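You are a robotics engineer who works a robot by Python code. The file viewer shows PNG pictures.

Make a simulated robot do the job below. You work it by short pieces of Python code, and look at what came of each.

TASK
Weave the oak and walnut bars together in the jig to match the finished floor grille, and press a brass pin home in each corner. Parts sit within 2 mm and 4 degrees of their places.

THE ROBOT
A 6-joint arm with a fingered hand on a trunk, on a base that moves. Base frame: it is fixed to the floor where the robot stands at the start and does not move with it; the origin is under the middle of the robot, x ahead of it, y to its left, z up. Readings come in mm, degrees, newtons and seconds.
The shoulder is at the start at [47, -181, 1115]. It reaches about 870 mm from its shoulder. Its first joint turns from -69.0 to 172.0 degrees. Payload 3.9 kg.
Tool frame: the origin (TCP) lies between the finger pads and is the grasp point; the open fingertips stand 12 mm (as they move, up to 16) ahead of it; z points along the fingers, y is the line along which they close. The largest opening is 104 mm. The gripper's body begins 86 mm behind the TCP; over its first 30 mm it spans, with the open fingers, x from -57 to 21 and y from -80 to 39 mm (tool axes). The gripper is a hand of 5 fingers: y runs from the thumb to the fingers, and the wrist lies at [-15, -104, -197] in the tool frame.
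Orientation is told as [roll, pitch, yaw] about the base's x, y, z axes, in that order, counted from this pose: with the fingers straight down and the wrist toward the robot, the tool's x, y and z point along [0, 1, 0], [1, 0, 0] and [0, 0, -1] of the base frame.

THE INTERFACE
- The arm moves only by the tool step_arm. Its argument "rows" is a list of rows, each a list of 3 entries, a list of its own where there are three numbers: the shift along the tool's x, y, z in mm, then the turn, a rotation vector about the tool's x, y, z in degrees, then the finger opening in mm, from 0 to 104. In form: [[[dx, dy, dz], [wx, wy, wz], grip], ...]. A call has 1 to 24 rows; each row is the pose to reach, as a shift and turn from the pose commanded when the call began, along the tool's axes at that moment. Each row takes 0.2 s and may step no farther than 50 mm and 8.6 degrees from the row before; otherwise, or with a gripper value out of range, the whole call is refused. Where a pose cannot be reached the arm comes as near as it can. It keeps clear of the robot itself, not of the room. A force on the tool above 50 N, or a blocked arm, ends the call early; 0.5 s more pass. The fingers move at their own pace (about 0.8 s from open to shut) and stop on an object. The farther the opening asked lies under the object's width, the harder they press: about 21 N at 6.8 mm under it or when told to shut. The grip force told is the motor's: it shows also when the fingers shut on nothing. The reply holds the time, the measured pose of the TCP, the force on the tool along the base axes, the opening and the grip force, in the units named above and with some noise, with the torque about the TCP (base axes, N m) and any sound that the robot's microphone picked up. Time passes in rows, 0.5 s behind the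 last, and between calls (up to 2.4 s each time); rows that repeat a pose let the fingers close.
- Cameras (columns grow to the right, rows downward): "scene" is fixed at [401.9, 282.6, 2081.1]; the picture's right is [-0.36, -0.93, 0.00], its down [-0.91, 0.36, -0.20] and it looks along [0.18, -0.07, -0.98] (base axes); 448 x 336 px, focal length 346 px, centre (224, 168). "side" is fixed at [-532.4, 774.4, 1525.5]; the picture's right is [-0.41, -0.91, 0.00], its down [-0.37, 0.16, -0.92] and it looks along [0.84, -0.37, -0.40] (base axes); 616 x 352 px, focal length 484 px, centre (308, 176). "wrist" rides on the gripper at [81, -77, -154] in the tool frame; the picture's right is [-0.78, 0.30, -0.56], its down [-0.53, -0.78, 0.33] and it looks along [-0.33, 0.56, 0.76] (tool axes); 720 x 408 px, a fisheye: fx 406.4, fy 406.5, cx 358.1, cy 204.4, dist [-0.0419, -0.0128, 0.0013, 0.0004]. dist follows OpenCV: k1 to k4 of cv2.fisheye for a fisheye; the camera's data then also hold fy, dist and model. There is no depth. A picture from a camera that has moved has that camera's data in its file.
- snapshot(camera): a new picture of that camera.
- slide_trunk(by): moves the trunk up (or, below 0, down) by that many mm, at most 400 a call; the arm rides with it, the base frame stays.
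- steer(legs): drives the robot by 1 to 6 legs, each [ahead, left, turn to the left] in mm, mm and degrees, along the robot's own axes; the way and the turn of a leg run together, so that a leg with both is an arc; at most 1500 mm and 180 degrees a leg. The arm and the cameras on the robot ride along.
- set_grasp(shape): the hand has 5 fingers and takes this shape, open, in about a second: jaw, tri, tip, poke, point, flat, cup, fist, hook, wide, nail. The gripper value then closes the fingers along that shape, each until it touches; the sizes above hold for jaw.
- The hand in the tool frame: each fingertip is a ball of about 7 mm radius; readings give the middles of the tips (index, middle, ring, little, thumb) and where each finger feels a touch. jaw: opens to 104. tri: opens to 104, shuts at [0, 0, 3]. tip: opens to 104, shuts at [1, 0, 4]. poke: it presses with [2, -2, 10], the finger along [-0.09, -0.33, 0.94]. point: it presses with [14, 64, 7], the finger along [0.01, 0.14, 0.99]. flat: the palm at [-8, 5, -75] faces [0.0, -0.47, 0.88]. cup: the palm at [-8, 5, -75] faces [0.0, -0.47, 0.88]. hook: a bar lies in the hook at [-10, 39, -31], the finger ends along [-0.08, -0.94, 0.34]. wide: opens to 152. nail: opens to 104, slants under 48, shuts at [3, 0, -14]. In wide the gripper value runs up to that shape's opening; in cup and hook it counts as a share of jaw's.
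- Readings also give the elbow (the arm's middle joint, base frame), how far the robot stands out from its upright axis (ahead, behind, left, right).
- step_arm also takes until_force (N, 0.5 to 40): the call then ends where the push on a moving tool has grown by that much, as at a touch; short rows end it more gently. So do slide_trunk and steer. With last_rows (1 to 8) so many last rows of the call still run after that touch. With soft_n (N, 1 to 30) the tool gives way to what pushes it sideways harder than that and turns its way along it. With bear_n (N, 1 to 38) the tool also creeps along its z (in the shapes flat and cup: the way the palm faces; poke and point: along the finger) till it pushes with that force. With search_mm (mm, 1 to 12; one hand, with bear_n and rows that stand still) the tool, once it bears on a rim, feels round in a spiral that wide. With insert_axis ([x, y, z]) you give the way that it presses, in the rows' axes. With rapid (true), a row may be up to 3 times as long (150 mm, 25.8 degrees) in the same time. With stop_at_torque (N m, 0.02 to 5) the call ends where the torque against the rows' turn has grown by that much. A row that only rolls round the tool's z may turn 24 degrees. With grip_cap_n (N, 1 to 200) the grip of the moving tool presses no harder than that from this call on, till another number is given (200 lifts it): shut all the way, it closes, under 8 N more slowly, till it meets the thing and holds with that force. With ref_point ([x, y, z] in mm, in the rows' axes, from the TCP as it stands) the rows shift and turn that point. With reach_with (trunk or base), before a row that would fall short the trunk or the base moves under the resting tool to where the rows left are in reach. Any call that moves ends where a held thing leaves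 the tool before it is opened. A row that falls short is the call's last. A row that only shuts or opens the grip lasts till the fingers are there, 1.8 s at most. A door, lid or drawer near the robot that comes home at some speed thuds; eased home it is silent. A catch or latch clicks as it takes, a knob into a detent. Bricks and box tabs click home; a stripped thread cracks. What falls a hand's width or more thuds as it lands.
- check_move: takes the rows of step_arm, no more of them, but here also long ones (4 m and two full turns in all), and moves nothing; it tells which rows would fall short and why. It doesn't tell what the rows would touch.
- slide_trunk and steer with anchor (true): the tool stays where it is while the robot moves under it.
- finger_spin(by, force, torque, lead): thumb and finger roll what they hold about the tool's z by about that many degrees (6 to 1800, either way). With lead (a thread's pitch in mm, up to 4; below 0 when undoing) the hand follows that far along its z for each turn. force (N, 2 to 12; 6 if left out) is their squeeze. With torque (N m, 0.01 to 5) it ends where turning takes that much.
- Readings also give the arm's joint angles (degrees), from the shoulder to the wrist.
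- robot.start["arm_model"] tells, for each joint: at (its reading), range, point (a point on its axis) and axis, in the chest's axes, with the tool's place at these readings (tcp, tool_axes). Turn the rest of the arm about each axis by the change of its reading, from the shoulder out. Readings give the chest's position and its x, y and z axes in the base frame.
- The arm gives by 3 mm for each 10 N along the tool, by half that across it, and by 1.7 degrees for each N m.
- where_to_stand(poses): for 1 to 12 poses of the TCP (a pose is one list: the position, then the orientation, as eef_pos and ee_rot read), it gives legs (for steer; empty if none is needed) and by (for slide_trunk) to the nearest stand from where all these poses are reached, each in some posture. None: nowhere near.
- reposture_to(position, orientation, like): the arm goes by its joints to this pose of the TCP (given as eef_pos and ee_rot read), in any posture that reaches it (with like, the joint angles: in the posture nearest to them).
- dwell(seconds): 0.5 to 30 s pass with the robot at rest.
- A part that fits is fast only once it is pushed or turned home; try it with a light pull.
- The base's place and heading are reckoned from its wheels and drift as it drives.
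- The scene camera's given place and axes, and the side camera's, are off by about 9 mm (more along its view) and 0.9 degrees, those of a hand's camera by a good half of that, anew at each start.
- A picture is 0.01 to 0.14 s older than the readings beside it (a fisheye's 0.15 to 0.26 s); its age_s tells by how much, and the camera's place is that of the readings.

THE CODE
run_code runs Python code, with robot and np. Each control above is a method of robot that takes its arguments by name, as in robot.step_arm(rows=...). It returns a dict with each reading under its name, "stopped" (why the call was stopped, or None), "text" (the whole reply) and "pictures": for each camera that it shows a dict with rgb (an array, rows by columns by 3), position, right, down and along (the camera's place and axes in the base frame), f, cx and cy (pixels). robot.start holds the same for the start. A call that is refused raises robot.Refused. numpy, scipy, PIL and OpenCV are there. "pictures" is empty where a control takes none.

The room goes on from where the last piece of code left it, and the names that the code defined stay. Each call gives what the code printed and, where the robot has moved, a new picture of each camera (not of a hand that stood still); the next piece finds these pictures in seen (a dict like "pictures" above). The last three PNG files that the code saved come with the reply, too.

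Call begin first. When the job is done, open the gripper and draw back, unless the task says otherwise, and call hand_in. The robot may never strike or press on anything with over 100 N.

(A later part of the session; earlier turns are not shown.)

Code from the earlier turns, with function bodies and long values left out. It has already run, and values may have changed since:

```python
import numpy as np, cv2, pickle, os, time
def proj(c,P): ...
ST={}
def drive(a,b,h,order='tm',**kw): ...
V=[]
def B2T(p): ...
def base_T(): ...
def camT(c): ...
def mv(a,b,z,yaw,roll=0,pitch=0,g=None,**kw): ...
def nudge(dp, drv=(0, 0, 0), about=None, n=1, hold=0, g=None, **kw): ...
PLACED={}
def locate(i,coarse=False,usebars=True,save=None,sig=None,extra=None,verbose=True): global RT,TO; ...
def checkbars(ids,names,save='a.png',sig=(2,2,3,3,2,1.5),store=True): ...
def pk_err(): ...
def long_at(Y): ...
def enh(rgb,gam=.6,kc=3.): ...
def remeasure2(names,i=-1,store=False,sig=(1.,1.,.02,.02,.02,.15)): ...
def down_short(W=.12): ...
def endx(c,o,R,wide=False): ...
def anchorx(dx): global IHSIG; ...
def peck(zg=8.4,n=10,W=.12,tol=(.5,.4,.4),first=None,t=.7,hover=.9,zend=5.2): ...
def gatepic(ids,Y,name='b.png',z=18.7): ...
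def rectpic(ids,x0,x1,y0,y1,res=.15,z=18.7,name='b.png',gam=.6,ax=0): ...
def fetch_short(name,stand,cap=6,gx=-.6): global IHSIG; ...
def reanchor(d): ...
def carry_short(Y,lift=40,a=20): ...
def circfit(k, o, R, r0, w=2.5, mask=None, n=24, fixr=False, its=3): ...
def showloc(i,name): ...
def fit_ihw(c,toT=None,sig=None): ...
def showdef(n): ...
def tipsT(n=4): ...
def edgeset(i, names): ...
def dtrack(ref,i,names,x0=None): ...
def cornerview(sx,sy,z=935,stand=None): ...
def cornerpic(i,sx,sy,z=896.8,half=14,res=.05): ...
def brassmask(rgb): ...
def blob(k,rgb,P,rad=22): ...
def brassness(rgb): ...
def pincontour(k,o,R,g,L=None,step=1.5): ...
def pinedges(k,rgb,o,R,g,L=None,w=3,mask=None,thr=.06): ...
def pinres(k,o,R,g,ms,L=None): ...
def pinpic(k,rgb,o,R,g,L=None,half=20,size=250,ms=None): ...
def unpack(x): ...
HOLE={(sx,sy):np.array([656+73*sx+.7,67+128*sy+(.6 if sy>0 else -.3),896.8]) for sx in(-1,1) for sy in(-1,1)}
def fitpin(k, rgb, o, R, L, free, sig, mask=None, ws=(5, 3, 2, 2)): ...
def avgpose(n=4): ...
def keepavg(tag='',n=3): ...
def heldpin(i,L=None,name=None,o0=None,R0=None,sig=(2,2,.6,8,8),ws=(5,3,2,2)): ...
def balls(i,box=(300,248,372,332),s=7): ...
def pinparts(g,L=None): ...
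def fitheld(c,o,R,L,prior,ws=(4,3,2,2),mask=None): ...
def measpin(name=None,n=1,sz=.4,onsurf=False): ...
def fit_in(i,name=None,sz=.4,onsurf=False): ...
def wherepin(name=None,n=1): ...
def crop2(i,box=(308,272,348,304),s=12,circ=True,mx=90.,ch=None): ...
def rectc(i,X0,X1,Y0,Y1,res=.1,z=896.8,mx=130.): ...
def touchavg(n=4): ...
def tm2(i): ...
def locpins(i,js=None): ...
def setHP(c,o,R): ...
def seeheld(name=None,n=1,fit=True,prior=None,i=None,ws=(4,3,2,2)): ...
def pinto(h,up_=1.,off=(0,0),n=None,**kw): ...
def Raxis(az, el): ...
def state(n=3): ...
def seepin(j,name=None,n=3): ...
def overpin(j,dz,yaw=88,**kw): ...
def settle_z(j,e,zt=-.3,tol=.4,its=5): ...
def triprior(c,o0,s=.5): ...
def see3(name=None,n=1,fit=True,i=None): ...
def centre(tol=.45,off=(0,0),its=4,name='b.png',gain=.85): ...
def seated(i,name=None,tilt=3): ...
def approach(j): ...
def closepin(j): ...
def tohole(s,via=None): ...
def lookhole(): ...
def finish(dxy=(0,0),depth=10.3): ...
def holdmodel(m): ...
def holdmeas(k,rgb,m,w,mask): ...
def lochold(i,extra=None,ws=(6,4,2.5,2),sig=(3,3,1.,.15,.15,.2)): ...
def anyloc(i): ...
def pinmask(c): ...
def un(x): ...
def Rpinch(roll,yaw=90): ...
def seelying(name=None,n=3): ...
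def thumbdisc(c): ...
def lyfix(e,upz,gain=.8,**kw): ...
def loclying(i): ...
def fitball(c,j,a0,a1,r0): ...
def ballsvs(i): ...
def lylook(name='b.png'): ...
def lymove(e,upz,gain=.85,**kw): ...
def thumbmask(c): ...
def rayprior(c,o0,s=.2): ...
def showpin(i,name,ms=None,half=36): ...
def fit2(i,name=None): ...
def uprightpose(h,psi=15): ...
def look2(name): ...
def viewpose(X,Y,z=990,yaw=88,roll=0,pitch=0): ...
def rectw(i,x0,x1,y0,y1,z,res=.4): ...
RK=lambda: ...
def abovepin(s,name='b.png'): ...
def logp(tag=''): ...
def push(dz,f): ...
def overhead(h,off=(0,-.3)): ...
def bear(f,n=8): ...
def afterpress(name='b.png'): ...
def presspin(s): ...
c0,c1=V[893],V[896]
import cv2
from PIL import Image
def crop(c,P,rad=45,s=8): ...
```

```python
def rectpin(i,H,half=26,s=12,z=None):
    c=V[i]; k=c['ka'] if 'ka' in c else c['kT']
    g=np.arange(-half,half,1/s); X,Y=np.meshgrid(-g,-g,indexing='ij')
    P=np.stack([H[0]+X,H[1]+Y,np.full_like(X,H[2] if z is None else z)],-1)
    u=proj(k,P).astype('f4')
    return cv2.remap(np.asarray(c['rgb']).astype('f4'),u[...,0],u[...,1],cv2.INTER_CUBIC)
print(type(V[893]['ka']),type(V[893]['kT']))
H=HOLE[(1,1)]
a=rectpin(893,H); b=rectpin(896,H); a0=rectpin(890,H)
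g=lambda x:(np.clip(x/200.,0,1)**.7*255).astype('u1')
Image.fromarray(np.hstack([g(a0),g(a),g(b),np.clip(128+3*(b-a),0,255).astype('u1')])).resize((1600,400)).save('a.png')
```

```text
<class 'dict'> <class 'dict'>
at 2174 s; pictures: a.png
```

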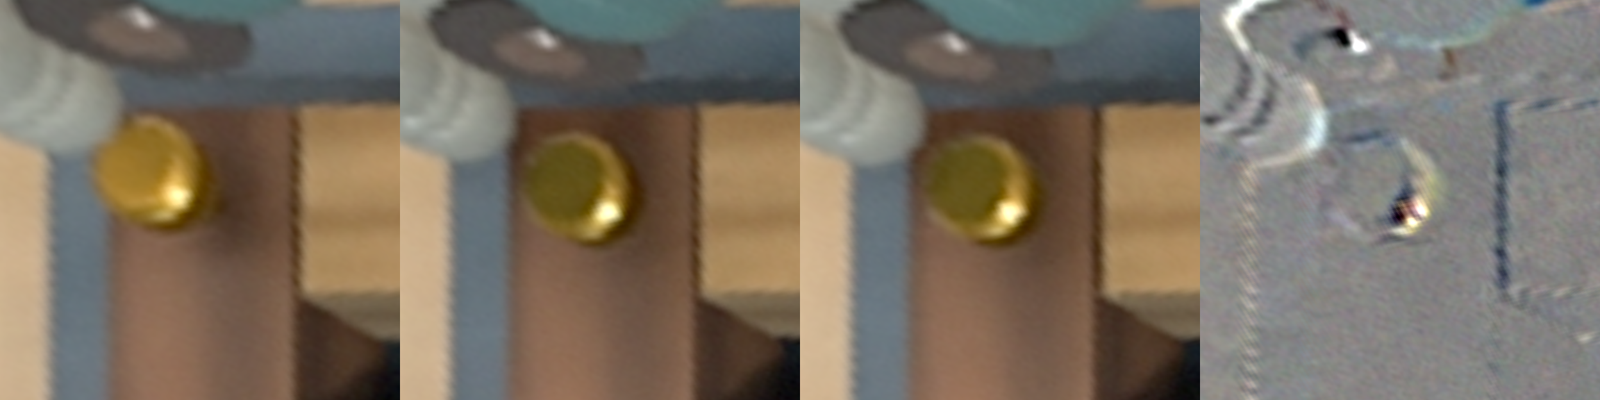

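```python
def repress(s):
    abovepin(s,'a.png'); i0=len(V)-1
    overhead(16,off=(0,-1.0)); push(5,2.5); bear(8); bear(17); bear(25,12); i1=afterpress()
    a=rectpin(i0,HOLE[s]); b=rectpin(i1,HOLE[s])
    g=lambda x:(np.clip(x/200.,0,1)**.7*255).astype('u1')
    Image.fromarray(np.hstack([g(a),g(b),np.clip(128+3*(b-a),0,255).astype('u1')])).resize((1200,400)).save('c.png')
repress((-1,1))
```

```text
898 head bottom over the bar 0.05 xy [-0.61  0.02] inl 0.64 36 blob h 0.0
loc 0.78 finger-hole [-0.41 -2.14 30.78] tip reading [2.6, 1.5, 2.4]
finger-hole [ 0.44 -0.41 16.05]
stop tool [ 1.8 -1.5 15.4] finger [-0.4 -1.2 12.7] F [0.1 0.  0.9] [1.5, 1.6, 10.1] 
bear 8 tool [ 1.9  0.7 13.2] finger [-0.3  1.1 10.5] F [0.3 2.6 8.3] None {'mean force': [-0.05, 0.62, 6.36], 'touch': [[2.4, -0.8, 8.2], None, None, None, None]}
bear 17 tool [ 1.   0.2 12.5] finger [-0.8  2.5  9.6] F [-0.9  0.5 16.4] None {'mean force': [-0.23, -0.07, 15.4], 'touch': [[2.3, 0.0, 7.0], None, None, None, None]}
bear 25 tool [ 1.1 -0.  12.2] finger [-0.7  2.2  9.3] F [-1.1  0.5 24.8] None {'mean force': [-1.08, 1.07, 23.93], 'touch': [[2.3, -0.2, 6.8], None, None, None, None]}
901 head bottom over the bar -0.04 xy [-0.   -0.21] inl 0.63 51 blob h 0.0
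at 2199 s; pictures: scene, wrist, side, a.png, b.png, c.png
```

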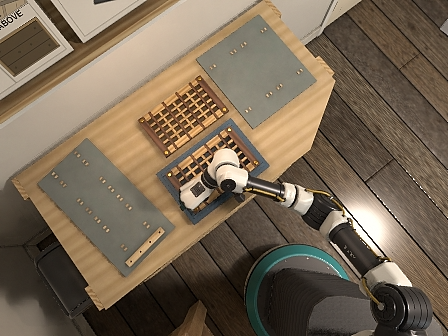

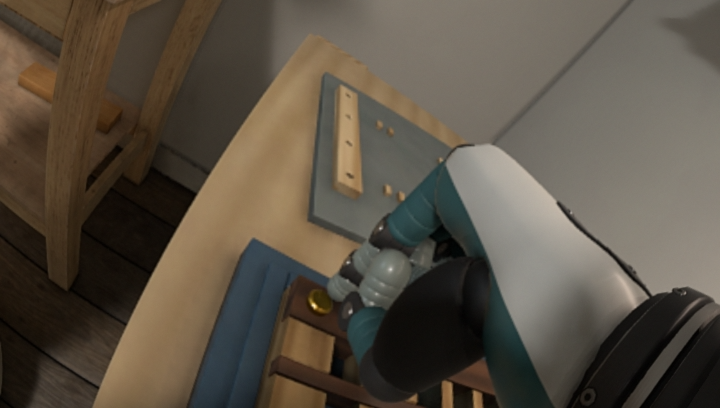

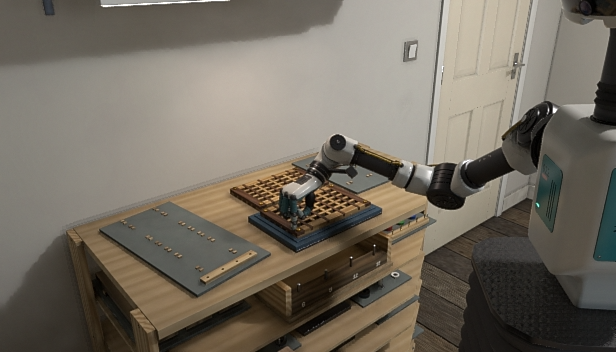

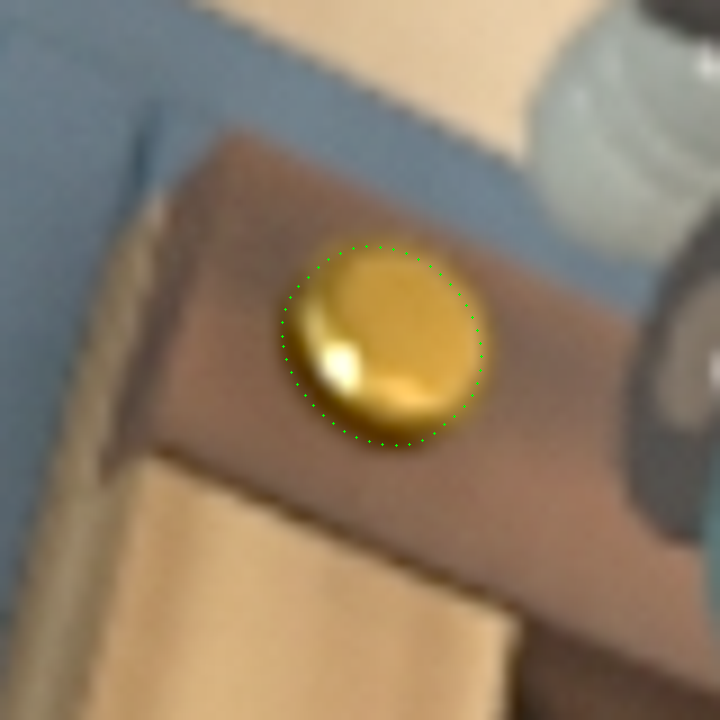

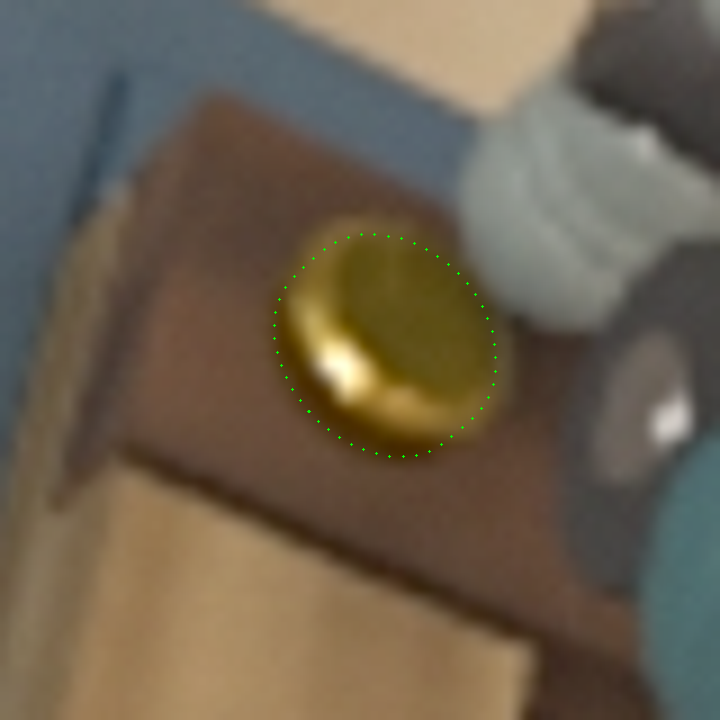

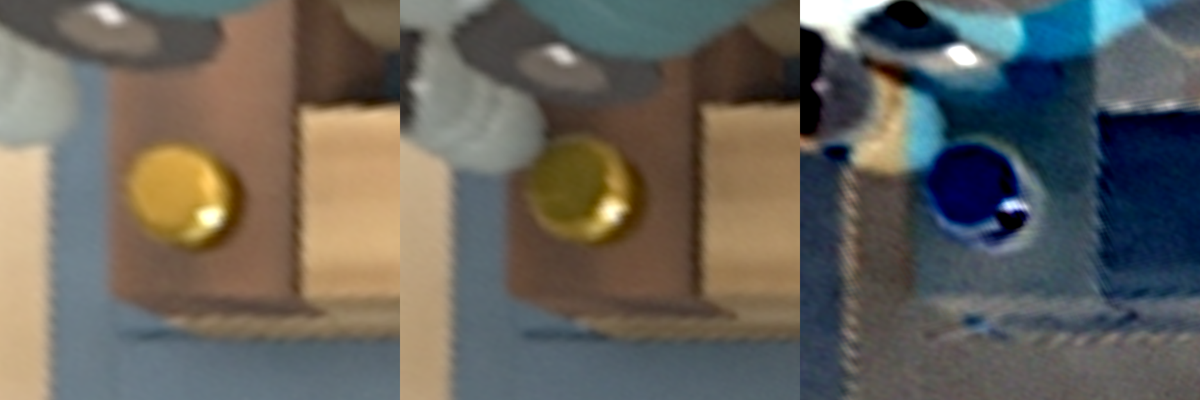

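```python
repress((-1,-1))
```

```text
LOCATE POOR
903 head bottom over the bar 2.3 xy [-0.15 -0.17] inl 0.69 35 blob h 0.5
loc 0.83 finger-hole [ 4.45 -1.96 27.59] tip reading [1.9, 0.0, 3.5]
finger-hole [-0.6  -1.89 14.98]
full tool [ 1.7 -1.5 14.8] finger [-0.4 -0.4 11.7] F [0.3 0.1 0.6] [2.5, -1.8, 9.0] 
bear 8 tool [ 2.1  0.2 13.1] finger [ 0.   2.4 11.9] F [0.2 1.5 7.7] None {'mean force': [-0.2, 0.38, 6.47], 'touch': [[0.7, 0.9, 9.3], None, None, None, None]}
bear 17 tool [ 1.6  0.3 12.2] finger [0.  0.6 9.4] F [-0.1  1.1 16.9] None {'mean force': [-0.38, 1.05, 14.63], 'touch': [[1.8, -0.9, 7.4], None, None, None, None]}
bear 25 tool [ 2.2  0.  12. ] finger [0.2 3.  9.3] F [-0.3  0.6 24.1] None {'mean force': [-0.68, 0.74, 23.82], 'touch': [[2.3, 0.8, 6.7], None, None, None, None]}
906 head bottom over the bar 0.78 xy [-0.37 -0.28] inl 0.74 50 blob h 0.0
at 2224 s; pictures: scene, wrist, side, a.png, b.png, c.png
```

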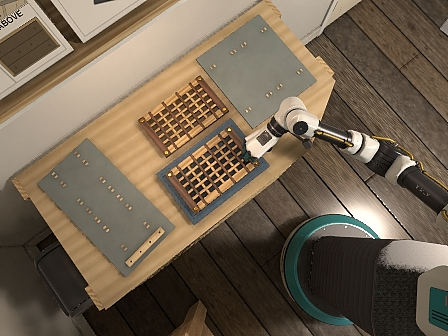

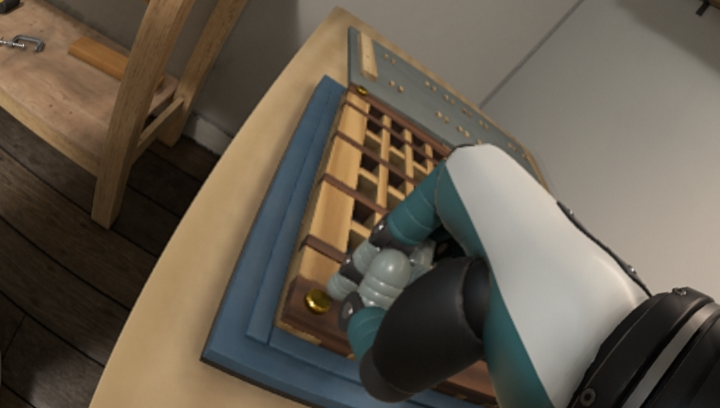

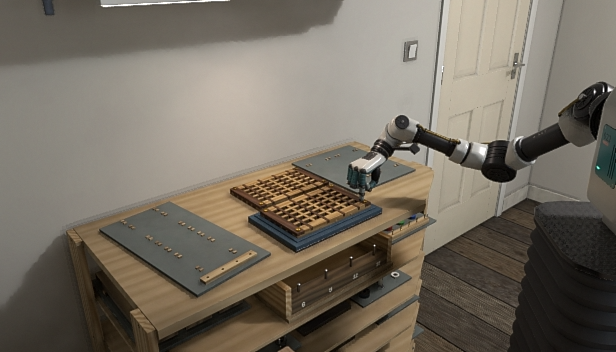

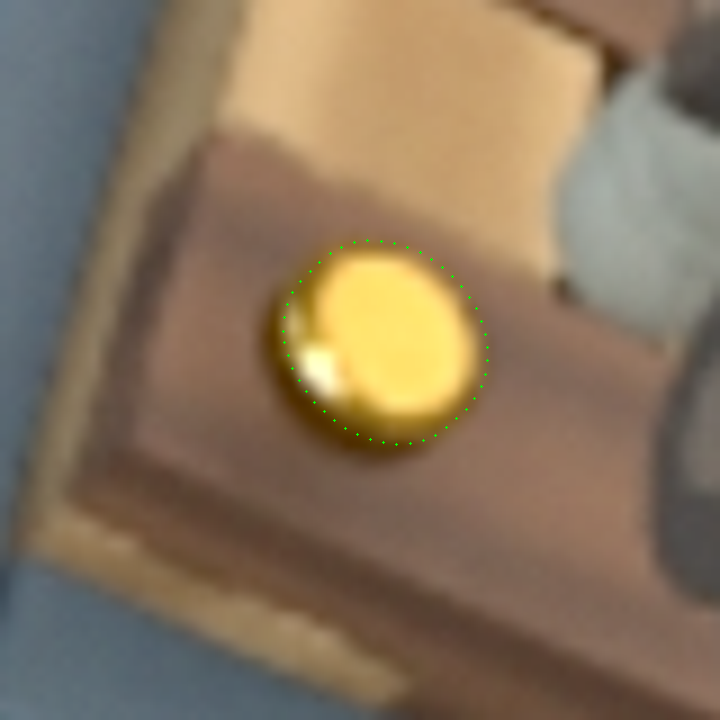

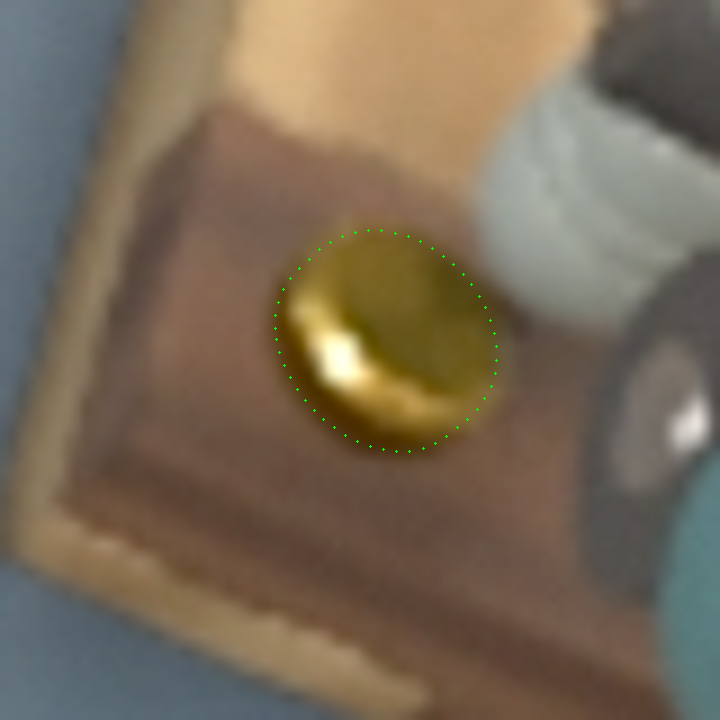

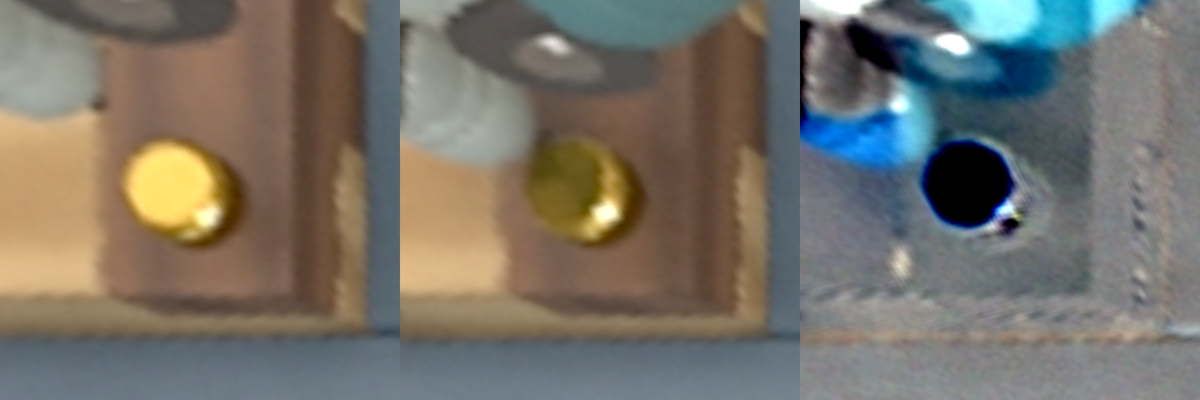

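```python
repress((1,-1))
```

```text
908 head bottom over the bar 1.61 xy [-0.3  -0.12] inl 0.64 39 blob h 0.1
loc 0.94 finger-hole [-0.86  0.04 27.82] tip reading [3.1, 0.2, 3.0]
finger-hole [ 0.34 -1.41 17.01]
full tool [ 1.6 -0.9 15.2] finger [-0.6 -0.7 12.4] F [0.1 0.4 0.6] [2.3, -3.6, 8.2] 
bear 8 tool [ 1.4 -0.1 14.4] finger [-1.1  1.7 12.8] F [-1.3 -1.3  7.3] None {'mean force': [-0.11, -0.89, 6.76], 'touch': [[2.4, -0.5, 8.4], None, None, None, None]}
bear 17 tool [ 2.9  0.6 12.9] finger [0.3 2.1 9.9] F [ 0.   0.5 16.5] None {'mean force': [-0.5, -0.53, 14.99], 'touch': [[2.0, -0.8, 6.4], None, None, None, None]}
bear 25 tool [ 4.3  3.5 13.2] finger [-2.2  2.7 11.3] F [ 6.2  5.8 25.7] None {'mean force': [-0.44, 2.22, 23.98], 'touch': [[5.7, -1.5, 6.5], None, None, None, None]}
911 head bottom over the bar 0.81 xy [-0.76  0.03] inl 0.59 49 blob h 0.1
at 2248 s; pictures: scene, wrist, side, a.png, b.png, c.png
```

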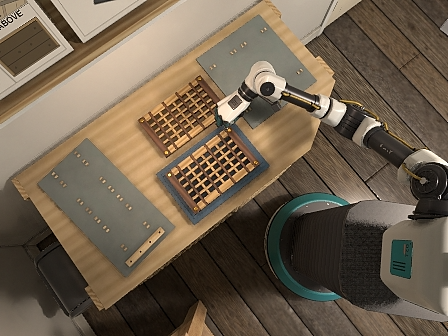

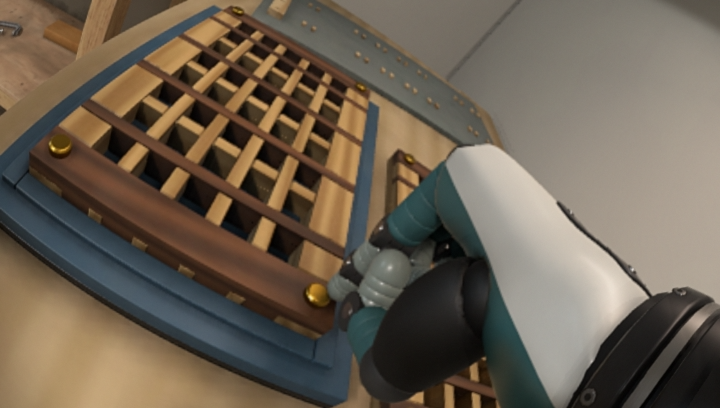

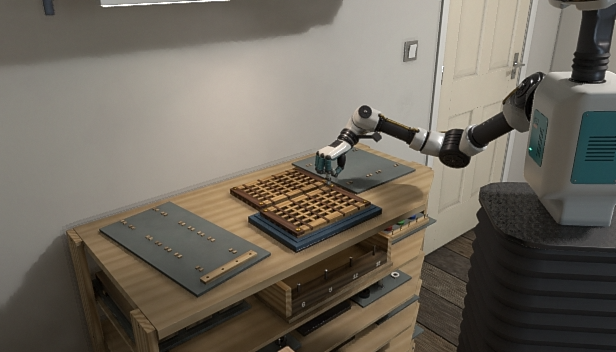

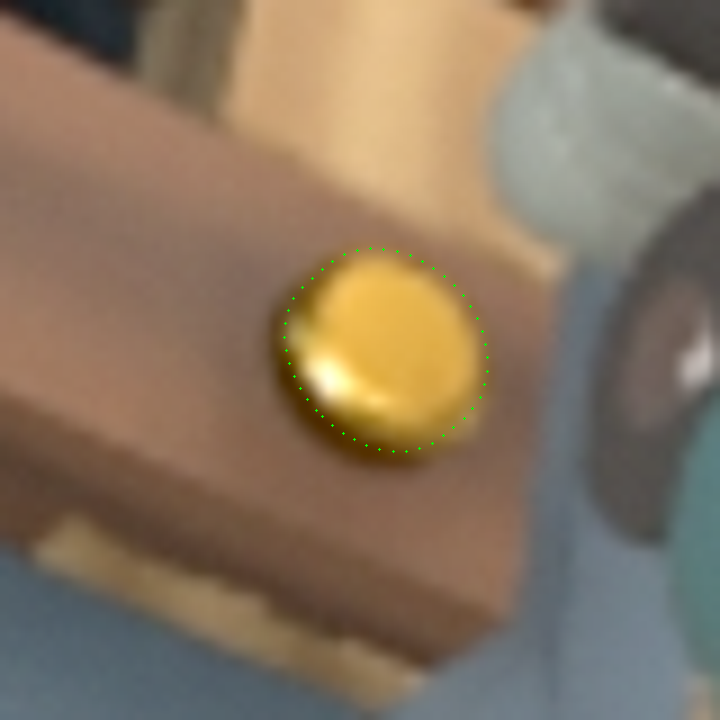

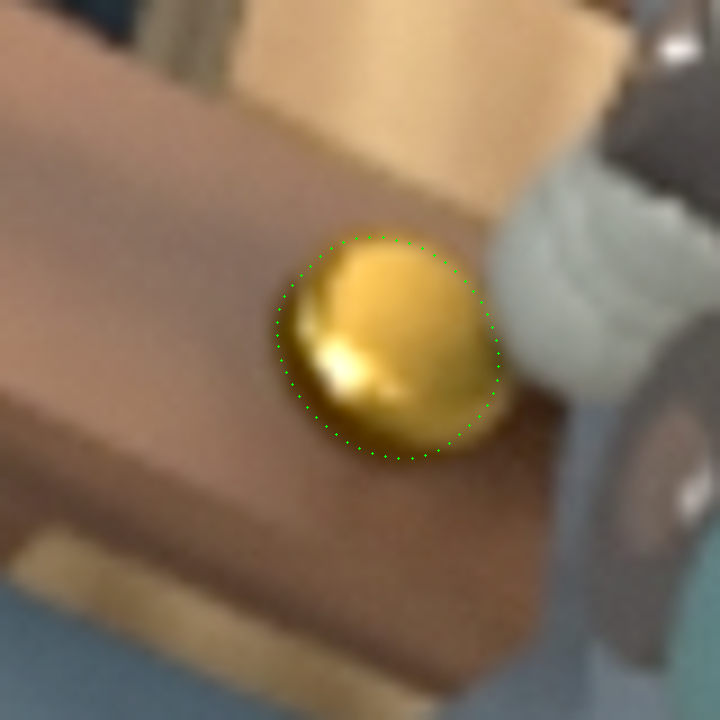

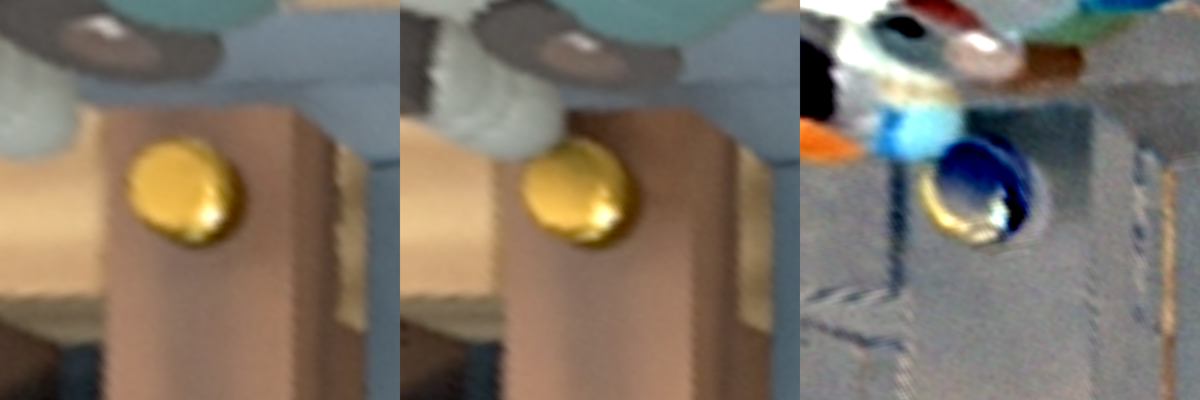

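```python
nudge([0,0,40],n=4)
import glob,re
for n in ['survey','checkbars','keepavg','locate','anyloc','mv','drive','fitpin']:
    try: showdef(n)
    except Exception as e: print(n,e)
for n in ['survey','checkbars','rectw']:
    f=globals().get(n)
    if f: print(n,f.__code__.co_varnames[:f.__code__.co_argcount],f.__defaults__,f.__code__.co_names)
```

```text
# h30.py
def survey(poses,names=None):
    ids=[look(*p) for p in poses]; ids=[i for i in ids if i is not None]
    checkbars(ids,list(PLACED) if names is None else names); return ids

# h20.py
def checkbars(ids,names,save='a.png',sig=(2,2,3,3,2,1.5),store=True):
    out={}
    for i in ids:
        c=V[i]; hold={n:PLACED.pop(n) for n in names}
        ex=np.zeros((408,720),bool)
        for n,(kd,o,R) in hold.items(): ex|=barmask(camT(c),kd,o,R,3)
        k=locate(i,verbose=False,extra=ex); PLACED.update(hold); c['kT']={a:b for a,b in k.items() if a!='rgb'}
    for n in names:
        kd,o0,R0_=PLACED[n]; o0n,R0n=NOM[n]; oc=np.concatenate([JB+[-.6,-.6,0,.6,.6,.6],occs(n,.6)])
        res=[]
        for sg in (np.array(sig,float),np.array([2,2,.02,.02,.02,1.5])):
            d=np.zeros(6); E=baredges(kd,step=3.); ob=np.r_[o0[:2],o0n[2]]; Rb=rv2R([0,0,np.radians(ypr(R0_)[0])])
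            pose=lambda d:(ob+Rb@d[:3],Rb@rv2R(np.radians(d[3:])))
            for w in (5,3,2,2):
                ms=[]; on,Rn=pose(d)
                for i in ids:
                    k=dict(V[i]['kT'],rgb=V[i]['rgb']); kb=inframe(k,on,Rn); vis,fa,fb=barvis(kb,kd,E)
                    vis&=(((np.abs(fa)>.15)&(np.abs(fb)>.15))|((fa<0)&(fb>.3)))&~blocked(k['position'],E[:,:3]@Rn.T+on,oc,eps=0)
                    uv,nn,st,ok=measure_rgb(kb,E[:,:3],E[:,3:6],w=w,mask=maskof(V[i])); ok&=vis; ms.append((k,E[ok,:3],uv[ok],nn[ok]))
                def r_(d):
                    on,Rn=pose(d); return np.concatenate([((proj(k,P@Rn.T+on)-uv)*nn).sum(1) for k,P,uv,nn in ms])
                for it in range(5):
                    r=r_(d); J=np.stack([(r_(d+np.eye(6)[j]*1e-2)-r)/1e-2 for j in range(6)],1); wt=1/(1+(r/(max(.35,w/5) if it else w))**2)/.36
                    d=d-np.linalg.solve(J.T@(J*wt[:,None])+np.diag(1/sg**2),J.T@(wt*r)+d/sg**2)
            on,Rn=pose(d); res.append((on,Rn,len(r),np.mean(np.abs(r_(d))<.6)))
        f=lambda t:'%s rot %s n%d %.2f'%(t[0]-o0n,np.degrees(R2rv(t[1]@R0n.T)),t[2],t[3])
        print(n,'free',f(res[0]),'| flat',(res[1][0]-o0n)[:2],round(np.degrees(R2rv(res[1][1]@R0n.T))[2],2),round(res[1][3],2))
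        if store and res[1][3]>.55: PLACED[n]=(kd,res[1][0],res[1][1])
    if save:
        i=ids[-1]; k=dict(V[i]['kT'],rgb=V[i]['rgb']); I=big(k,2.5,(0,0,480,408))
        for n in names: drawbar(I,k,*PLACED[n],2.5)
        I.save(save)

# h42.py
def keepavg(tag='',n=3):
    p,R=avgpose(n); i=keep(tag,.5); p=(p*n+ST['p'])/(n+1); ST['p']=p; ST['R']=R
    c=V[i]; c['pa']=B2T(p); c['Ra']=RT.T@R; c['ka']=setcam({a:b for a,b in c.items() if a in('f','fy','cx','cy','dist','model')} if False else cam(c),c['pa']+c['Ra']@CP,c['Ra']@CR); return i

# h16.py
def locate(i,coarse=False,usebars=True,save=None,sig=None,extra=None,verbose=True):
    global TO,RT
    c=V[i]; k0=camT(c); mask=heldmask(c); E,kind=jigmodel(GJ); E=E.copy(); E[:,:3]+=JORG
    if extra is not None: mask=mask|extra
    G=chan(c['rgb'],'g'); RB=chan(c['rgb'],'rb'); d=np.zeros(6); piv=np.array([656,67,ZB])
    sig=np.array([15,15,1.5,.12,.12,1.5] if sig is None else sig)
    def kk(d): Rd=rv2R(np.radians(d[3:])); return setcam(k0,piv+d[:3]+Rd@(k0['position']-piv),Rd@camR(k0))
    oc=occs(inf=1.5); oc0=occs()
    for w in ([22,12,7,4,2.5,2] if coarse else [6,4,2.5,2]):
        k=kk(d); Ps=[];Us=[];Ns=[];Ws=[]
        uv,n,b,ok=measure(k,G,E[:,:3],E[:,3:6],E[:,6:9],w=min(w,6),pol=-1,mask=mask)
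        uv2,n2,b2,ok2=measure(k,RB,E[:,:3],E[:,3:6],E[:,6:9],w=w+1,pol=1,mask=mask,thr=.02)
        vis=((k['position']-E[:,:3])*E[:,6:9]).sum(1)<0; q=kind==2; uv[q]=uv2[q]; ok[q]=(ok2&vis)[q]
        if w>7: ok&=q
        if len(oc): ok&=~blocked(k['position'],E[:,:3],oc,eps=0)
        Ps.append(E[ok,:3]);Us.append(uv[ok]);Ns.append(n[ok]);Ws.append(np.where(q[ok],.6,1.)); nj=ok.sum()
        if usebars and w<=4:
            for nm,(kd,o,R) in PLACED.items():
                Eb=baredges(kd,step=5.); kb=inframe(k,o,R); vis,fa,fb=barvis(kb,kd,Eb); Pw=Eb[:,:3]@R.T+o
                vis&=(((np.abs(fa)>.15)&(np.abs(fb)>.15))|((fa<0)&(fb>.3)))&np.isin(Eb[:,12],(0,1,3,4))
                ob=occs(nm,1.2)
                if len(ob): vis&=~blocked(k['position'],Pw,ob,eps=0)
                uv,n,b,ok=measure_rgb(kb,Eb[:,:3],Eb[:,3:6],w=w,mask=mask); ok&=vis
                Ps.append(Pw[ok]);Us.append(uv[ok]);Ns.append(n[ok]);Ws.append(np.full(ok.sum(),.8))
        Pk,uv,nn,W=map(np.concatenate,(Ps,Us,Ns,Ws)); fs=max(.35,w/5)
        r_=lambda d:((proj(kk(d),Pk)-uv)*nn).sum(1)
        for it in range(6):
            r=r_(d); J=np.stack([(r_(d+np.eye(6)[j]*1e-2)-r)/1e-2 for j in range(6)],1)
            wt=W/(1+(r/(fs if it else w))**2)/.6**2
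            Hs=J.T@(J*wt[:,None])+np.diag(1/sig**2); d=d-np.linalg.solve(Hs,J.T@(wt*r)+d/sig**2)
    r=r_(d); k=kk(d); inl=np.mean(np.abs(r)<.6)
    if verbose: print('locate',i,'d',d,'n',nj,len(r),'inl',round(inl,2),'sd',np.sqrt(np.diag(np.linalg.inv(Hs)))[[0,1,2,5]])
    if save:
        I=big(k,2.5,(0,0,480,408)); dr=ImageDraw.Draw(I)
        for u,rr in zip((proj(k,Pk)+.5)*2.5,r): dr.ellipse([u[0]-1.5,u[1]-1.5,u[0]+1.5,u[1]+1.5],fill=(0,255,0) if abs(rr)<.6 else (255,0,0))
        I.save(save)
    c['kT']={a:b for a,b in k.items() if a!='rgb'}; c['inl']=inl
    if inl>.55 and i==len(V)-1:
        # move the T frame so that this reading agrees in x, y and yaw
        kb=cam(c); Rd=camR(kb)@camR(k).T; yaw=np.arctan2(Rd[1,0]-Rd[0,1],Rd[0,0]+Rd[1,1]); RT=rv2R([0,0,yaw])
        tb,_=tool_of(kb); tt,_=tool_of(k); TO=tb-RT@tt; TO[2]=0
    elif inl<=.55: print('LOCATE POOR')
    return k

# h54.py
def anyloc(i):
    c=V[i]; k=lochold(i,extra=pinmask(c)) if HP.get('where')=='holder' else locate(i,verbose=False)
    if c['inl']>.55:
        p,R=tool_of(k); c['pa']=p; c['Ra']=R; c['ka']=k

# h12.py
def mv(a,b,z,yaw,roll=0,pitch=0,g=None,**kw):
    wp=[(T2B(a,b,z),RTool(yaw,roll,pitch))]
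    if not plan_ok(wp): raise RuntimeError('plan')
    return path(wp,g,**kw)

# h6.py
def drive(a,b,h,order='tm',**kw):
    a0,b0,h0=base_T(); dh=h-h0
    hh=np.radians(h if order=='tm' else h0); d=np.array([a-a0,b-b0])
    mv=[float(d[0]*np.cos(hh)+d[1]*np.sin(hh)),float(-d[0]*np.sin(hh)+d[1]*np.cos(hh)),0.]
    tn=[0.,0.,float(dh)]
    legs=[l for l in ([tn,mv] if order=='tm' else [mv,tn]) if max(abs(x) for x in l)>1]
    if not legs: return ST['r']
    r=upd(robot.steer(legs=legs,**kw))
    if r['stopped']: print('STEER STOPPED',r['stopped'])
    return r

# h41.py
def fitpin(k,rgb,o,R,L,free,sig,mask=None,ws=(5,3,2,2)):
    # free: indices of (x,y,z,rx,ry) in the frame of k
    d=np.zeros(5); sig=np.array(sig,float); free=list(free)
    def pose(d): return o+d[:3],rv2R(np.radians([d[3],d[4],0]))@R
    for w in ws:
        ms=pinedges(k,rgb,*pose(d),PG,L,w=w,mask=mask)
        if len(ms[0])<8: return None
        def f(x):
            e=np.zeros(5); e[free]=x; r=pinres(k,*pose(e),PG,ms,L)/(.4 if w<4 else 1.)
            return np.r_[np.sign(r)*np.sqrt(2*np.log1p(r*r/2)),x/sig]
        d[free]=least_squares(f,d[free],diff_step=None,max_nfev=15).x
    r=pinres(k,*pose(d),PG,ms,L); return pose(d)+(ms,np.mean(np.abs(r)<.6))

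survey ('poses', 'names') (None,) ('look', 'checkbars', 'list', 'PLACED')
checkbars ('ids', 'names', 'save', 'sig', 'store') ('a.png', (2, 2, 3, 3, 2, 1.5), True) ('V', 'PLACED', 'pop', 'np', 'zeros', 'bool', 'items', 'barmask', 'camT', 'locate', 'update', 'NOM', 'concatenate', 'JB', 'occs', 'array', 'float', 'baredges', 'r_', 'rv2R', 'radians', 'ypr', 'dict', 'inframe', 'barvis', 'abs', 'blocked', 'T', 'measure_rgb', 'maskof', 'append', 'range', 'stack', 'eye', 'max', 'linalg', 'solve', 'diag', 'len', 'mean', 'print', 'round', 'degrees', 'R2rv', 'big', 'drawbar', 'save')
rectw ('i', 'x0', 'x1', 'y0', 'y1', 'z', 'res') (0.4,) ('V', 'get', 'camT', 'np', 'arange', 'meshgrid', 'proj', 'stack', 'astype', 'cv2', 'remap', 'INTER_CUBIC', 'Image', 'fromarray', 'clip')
at 2250 s; pictures: scene, wrist, side
```

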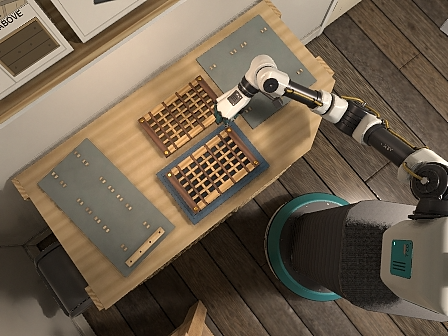

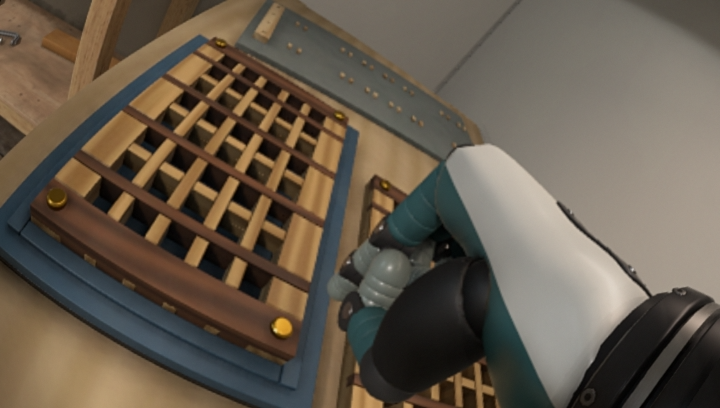

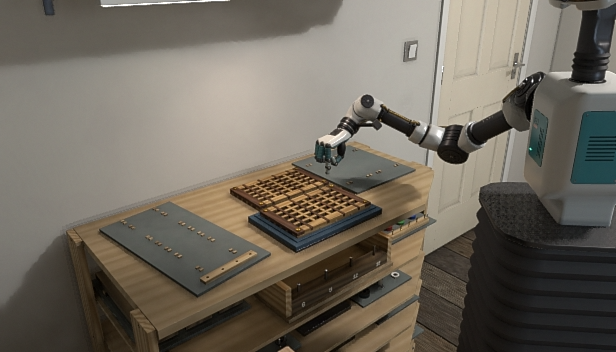

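```python
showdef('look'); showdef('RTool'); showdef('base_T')
print(base_T(), B2T(ST['p']))
from collections import Counter
print(Counter(c['tag'] for c in V).most_common(30))
for i,c in enumerate(V):
    if i>560 and str(c['tag']).startswith('look') or (i>560 and c['tag']==''):
        k=camT(c); print(i,c['tag'],np.round(k['position']),np.round(k['along'],2),np.round(c['base']) if not isinstance(c['base'],dict) else '')
```

```text
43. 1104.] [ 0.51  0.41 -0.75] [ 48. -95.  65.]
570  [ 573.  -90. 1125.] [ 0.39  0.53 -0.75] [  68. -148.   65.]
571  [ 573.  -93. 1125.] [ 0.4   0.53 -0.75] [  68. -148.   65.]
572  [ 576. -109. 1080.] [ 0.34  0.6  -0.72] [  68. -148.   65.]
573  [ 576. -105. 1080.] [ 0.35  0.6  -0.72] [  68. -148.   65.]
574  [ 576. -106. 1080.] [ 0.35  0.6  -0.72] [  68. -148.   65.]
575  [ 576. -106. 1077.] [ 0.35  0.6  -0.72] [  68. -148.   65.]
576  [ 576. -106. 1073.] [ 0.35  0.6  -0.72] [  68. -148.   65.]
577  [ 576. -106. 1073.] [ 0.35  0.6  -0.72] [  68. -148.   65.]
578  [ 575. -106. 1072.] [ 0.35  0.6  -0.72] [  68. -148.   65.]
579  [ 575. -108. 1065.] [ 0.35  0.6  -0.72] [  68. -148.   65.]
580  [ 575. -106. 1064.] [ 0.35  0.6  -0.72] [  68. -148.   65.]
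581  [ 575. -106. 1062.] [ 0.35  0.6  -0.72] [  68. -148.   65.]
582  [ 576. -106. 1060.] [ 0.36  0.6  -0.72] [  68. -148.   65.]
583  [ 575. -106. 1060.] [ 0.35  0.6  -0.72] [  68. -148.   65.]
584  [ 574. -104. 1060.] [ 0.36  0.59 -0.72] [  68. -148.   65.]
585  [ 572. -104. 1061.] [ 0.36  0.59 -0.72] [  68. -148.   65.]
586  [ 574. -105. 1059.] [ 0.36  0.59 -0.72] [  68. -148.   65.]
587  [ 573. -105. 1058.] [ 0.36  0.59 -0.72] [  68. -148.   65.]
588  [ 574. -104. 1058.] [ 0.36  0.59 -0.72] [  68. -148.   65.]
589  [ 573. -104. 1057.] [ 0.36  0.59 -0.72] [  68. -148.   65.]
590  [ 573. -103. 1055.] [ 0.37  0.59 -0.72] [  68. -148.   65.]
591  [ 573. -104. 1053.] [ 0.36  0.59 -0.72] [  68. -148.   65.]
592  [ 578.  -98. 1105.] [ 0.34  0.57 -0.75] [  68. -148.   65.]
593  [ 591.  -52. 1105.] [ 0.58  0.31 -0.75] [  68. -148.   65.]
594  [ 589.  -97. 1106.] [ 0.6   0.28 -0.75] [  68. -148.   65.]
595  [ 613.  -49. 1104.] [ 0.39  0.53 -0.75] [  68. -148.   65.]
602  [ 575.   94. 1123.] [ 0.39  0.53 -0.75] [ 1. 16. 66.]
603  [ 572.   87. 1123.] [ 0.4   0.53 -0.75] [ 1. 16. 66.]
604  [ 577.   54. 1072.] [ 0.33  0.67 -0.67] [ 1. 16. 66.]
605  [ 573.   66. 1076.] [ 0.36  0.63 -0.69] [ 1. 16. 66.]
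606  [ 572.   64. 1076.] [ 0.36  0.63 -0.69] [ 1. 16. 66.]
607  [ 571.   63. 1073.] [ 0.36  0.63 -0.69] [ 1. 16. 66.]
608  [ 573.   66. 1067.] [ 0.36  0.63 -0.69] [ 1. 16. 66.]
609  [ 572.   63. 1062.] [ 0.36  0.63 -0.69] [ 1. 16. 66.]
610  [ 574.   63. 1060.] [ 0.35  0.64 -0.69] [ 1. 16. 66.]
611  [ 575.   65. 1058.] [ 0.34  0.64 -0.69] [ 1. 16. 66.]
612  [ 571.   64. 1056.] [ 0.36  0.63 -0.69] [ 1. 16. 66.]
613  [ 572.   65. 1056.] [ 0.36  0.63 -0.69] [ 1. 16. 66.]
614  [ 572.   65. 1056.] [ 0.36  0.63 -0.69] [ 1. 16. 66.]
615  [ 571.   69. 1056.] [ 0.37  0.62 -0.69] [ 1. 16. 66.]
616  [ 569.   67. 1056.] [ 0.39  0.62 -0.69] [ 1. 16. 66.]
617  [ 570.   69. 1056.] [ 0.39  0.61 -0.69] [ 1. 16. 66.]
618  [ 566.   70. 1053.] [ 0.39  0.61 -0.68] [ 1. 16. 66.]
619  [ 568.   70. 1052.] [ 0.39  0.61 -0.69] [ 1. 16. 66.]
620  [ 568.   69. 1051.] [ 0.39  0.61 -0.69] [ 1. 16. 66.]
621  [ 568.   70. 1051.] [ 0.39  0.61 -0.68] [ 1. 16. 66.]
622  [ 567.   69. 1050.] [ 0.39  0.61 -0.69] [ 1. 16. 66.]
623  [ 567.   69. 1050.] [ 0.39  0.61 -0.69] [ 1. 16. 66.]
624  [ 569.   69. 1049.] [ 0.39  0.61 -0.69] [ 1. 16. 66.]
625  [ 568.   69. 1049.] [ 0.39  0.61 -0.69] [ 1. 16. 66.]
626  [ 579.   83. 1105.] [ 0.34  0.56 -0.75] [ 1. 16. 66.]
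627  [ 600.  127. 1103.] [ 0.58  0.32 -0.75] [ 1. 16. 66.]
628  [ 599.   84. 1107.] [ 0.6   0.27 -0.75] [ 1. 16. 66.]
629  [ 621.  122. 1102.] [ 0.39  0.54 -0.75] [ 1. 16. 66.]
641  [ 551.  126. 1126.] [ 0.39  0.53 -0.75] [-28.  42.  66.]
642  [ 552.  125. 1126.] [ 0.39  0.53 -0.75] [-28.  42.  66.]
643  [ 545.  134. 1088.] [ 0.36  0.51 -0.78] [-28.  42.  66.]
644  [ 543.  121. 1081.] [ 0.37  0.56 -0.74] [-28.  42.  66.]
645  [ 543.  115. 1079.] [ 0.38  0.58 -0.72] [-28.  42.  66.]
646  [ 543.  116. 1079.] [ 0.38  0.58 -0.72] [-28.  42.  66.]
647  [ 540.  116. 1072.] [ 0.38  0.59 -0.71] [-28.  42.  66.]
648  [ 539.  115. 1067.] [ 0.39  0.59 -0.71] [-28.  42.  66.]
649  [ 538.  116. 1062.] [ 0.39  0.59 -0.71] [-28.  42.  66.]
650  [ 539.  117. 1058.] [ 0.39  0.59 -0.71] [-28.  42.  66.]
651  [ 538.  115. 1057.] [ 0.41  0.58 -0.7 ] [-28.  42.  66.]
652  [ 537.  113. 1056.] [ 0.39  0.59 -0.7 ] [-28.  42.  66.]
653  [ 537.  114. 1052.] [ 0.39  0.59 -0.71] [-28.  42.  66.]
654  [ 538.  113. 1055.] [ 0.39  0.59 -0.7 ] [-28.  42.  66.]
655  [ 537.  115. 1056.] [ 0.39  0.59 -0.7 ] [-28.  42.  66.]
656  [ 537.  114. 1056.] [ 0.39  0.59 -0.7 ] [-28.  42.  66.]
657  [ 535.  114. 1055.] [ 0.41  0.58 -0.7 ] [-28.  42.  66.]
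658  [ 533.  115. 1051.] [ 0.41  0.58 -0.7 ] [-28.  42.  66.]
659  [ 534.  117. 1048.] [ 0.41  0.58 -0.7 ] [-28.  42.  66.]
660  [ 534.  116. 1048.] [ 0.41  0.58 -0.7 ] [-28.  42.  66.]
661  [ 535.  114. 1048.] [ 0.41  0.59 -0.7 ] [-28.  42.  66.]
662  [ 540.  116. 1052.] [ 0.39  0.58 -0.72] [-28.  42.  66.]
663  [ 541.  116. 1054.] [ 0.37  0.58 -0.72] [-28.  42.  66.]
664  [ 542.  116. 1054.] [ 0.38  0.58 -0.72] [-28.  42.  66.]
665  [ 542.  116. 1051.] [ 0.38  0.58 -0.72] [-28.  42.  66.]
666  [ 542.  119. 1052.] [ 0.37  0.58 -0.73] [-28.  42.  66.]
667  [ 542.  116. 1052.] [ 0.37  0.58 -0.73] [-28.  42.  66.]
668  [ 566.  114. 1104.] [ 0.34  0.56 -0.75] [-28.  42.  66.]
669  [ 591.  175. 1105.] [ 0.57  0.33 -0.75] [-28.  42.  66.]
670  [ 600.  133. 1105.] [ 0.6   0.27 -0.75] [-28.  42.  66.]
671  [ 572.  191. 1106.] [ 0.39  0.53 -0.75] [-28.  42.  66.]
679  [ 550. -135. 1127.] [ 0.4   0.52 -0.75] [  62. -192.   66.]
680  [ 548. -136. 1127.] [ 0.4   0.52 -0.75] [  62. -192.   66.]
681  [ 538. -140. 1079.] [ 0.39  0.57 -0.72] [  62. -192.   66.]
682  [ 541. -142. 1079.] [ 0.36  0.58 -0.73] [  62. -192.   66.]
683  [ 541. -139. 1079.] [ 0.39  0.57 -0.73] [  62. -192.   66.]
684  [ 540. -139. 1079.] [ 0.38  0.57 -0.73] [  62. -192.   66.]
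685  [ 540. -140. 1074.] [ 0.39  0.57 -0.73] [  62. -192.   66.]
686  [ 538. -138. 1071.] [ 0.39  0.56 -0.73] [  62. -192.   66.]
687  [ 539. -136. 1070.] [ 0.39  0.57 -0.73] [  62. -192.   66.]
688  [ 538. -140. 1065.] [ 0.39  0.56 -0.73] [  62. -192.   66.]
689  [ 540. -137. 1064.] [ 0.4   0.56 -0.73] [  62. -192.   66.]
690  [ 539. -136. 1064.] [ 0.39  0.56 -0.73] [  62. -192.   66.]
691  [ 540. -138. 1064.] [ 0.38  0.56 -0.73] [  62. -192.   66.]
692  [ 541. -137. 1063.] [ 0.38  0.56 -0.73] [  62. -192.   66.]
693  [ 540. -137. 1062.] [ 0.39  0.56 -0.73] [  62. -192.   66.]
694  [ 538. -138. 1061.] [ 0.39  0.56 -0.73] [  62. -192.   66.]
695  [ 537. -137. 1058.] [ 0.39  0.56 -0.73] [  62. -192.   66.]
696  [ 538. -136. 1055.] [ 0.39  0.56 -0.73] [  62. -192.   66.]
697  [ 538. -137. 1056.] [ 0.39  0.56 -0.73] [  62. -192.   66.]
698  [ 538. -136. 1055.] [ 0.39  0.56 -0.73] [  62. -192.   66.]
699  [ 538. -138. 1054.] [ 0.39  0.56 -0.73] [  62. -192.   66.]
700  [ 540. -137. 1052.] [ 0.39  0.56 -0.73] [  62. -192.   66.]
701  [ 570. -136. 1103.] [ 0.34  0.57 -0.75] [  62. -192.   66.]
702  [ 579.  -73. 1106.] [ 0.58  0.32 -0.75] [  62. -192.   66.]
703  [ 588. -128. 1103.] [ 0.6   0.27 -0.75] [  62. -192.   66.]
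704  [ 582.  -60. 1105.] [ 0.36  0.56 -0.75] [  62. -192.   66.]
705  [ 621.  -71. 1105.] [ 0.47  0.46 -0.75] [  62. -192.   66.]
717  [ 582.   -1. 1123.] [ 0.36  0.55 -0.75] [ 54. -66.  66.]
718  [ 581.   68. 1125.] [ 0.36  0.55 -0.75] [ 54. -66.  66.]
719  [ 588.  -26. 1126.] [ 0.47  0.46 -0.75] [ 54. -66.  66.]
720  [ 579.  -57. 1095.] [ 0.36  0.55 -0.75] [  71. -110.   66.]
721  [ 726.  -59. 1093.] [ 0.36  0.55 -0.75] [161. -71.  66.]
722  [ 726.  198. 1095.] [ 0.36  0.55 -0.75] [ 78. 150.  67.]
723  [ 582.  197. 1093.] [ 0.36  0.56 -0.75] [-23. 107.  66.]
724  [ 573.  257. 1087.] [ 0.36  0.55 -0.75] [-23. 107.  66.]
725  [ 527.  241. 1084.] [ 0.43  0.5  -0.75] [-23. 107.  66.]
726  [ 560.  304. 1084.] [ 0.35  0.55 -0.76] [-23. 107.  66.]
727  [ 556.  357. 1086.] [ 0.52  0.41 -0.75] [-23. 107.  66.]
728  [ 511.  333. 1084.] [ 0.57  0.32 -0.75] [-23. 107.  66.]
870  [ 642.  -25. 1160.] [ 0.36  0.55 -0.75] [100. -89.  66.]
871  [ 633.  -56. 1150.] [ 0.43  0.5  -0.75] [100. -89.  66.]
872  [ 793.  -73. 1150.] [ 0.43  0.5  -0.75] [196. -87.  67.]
at 2250 s; pictures: none, as the robot has not moved
```

```python
ids=[]
def shot(a,b,z,yaw=88,roll=5,pitch=-19):
    mv(a,b,z,yaw,roll,pitch); i=keepavg('final',2); locate(i,verbose=False); ids.append(i); print(i,round(V[i]['inl'],2),np.round(V[i]['kT']['position']),np.round(V[i]['kT']['along'],2))
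shot(740,-20,975)
shot(740,60,975)
shot(715,40,985,66,0,0)
drive(60,20,44)
shot(730,140,975)
shot(700,200,975,66,0,0)
shot(660,110,985,60,0,0)
checkbars(ids,list(PLACED),store=False)
```

```text
912 0.95 [ 669. -144. 1107.] [ 0.3   0.78 -0.56]
913 0.9 [ 668.  -64. 1107.] [ 0.3   0.78 -0.55]
914 0.86 [ 608.    6. 1145.] [ 0.54  0.38 -0.75]
915 0.89 [ 658.   13. 1108.] [ 0.3   0.78 -0.55]
916 0.75 [ 594.  162. 1137.] [ 0.53  0.38 -0.76]
917 0.83 [ 552.   86. 1144.] [ 0.58  0.32 -0.75]
O+60 free [1.12 0.06 0.28] rot [ 0.58 -0.04  0.33] n326 0.94 | flat [1.11 0.06] 0.38 0.92
O-60 free [-0.46 -0.19 -0.36] rot [0.07 0.13 0.4 ] n202 0.95 | flat [-0.5  -0.33] 0.35 0.93
W90 free [0.22 0.3  0.15] rot [ 1.39 -0.11  0.15] n531 0.65 | flat [ 0.21 -0.02] 0.24 0.64
L-39 free [ 0.23 -1.24  0.93] rot [-0.09 -0.15  0.02] n589 0.89 | flat [ 0.07 -0.79] -0.07 0.82
L-13 free [ 0.17 -1.09  0.99] rot [-0.14 -0.02  0.06] n434 0.88 | flat [ 0.16 -0.67] -0.04 0.81
L13 free [ 0.16 -1.07  0.69] rot [-0.14 -0.06 -0.01] n578 0.89 | flat [ 0.25 -0.82] -0.02 0.88
L39 free [ 0.47 -0.52  0.03] rot [ 0.1  -0.4   0.09] n431 0.88 | flat [ 0.35 -0.45] 0.05 0.88
W-90 free [ 0.41 -0.98  0.97] rot [ 0.15 -0.78 -0.04] n169 0.70 | flat [ 0.37 -0.58] 0.31 0.73
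L-73 free [ 0.52 -1.18  0.38] rot [ 0.12  0.13 -0.05] n591 0.92 | flat [ 0.45 -0.95] -0.03 0.93
W128 free [0.34 0.35 0.07] rot [ 0.42 -0.09  0.17] n720 0.79 | flat [0.35 0.29] 0.22 0.78
W-128 free [ 0.28 -0.49  0.51] rot [ 1.35 -0.39 -0.  ] n105 0.85 | flat [ 0.35 -0.75] 0.14 0.95
L73 free [0.68 0.51 0.05] rot [-0.04 -0.57 -0.07] n487 0.91 | flat [0.53 0.55] -0.05 0.89
W30 free [ 0.3  -0.02  0.  ] rot [0.8  0.17 0.31] n420 0.71 | flat [ 0.28 -0.25] 0.25 0.67
W-30 free [ 0.31 -0.3   0.06] rot [0.15 0.21 0.43] n251 0.78 | flat [ 0.26 -0.3 ] 0.34 0.79
O0 free [-0.49 -0.03  0.15] rot [0.64 0.08 0.46] n311 0.91 | flat [-0.45 -0.14] 0.46 0.91
at 2269 s; pictures: scene, wrist, side, a.png
```

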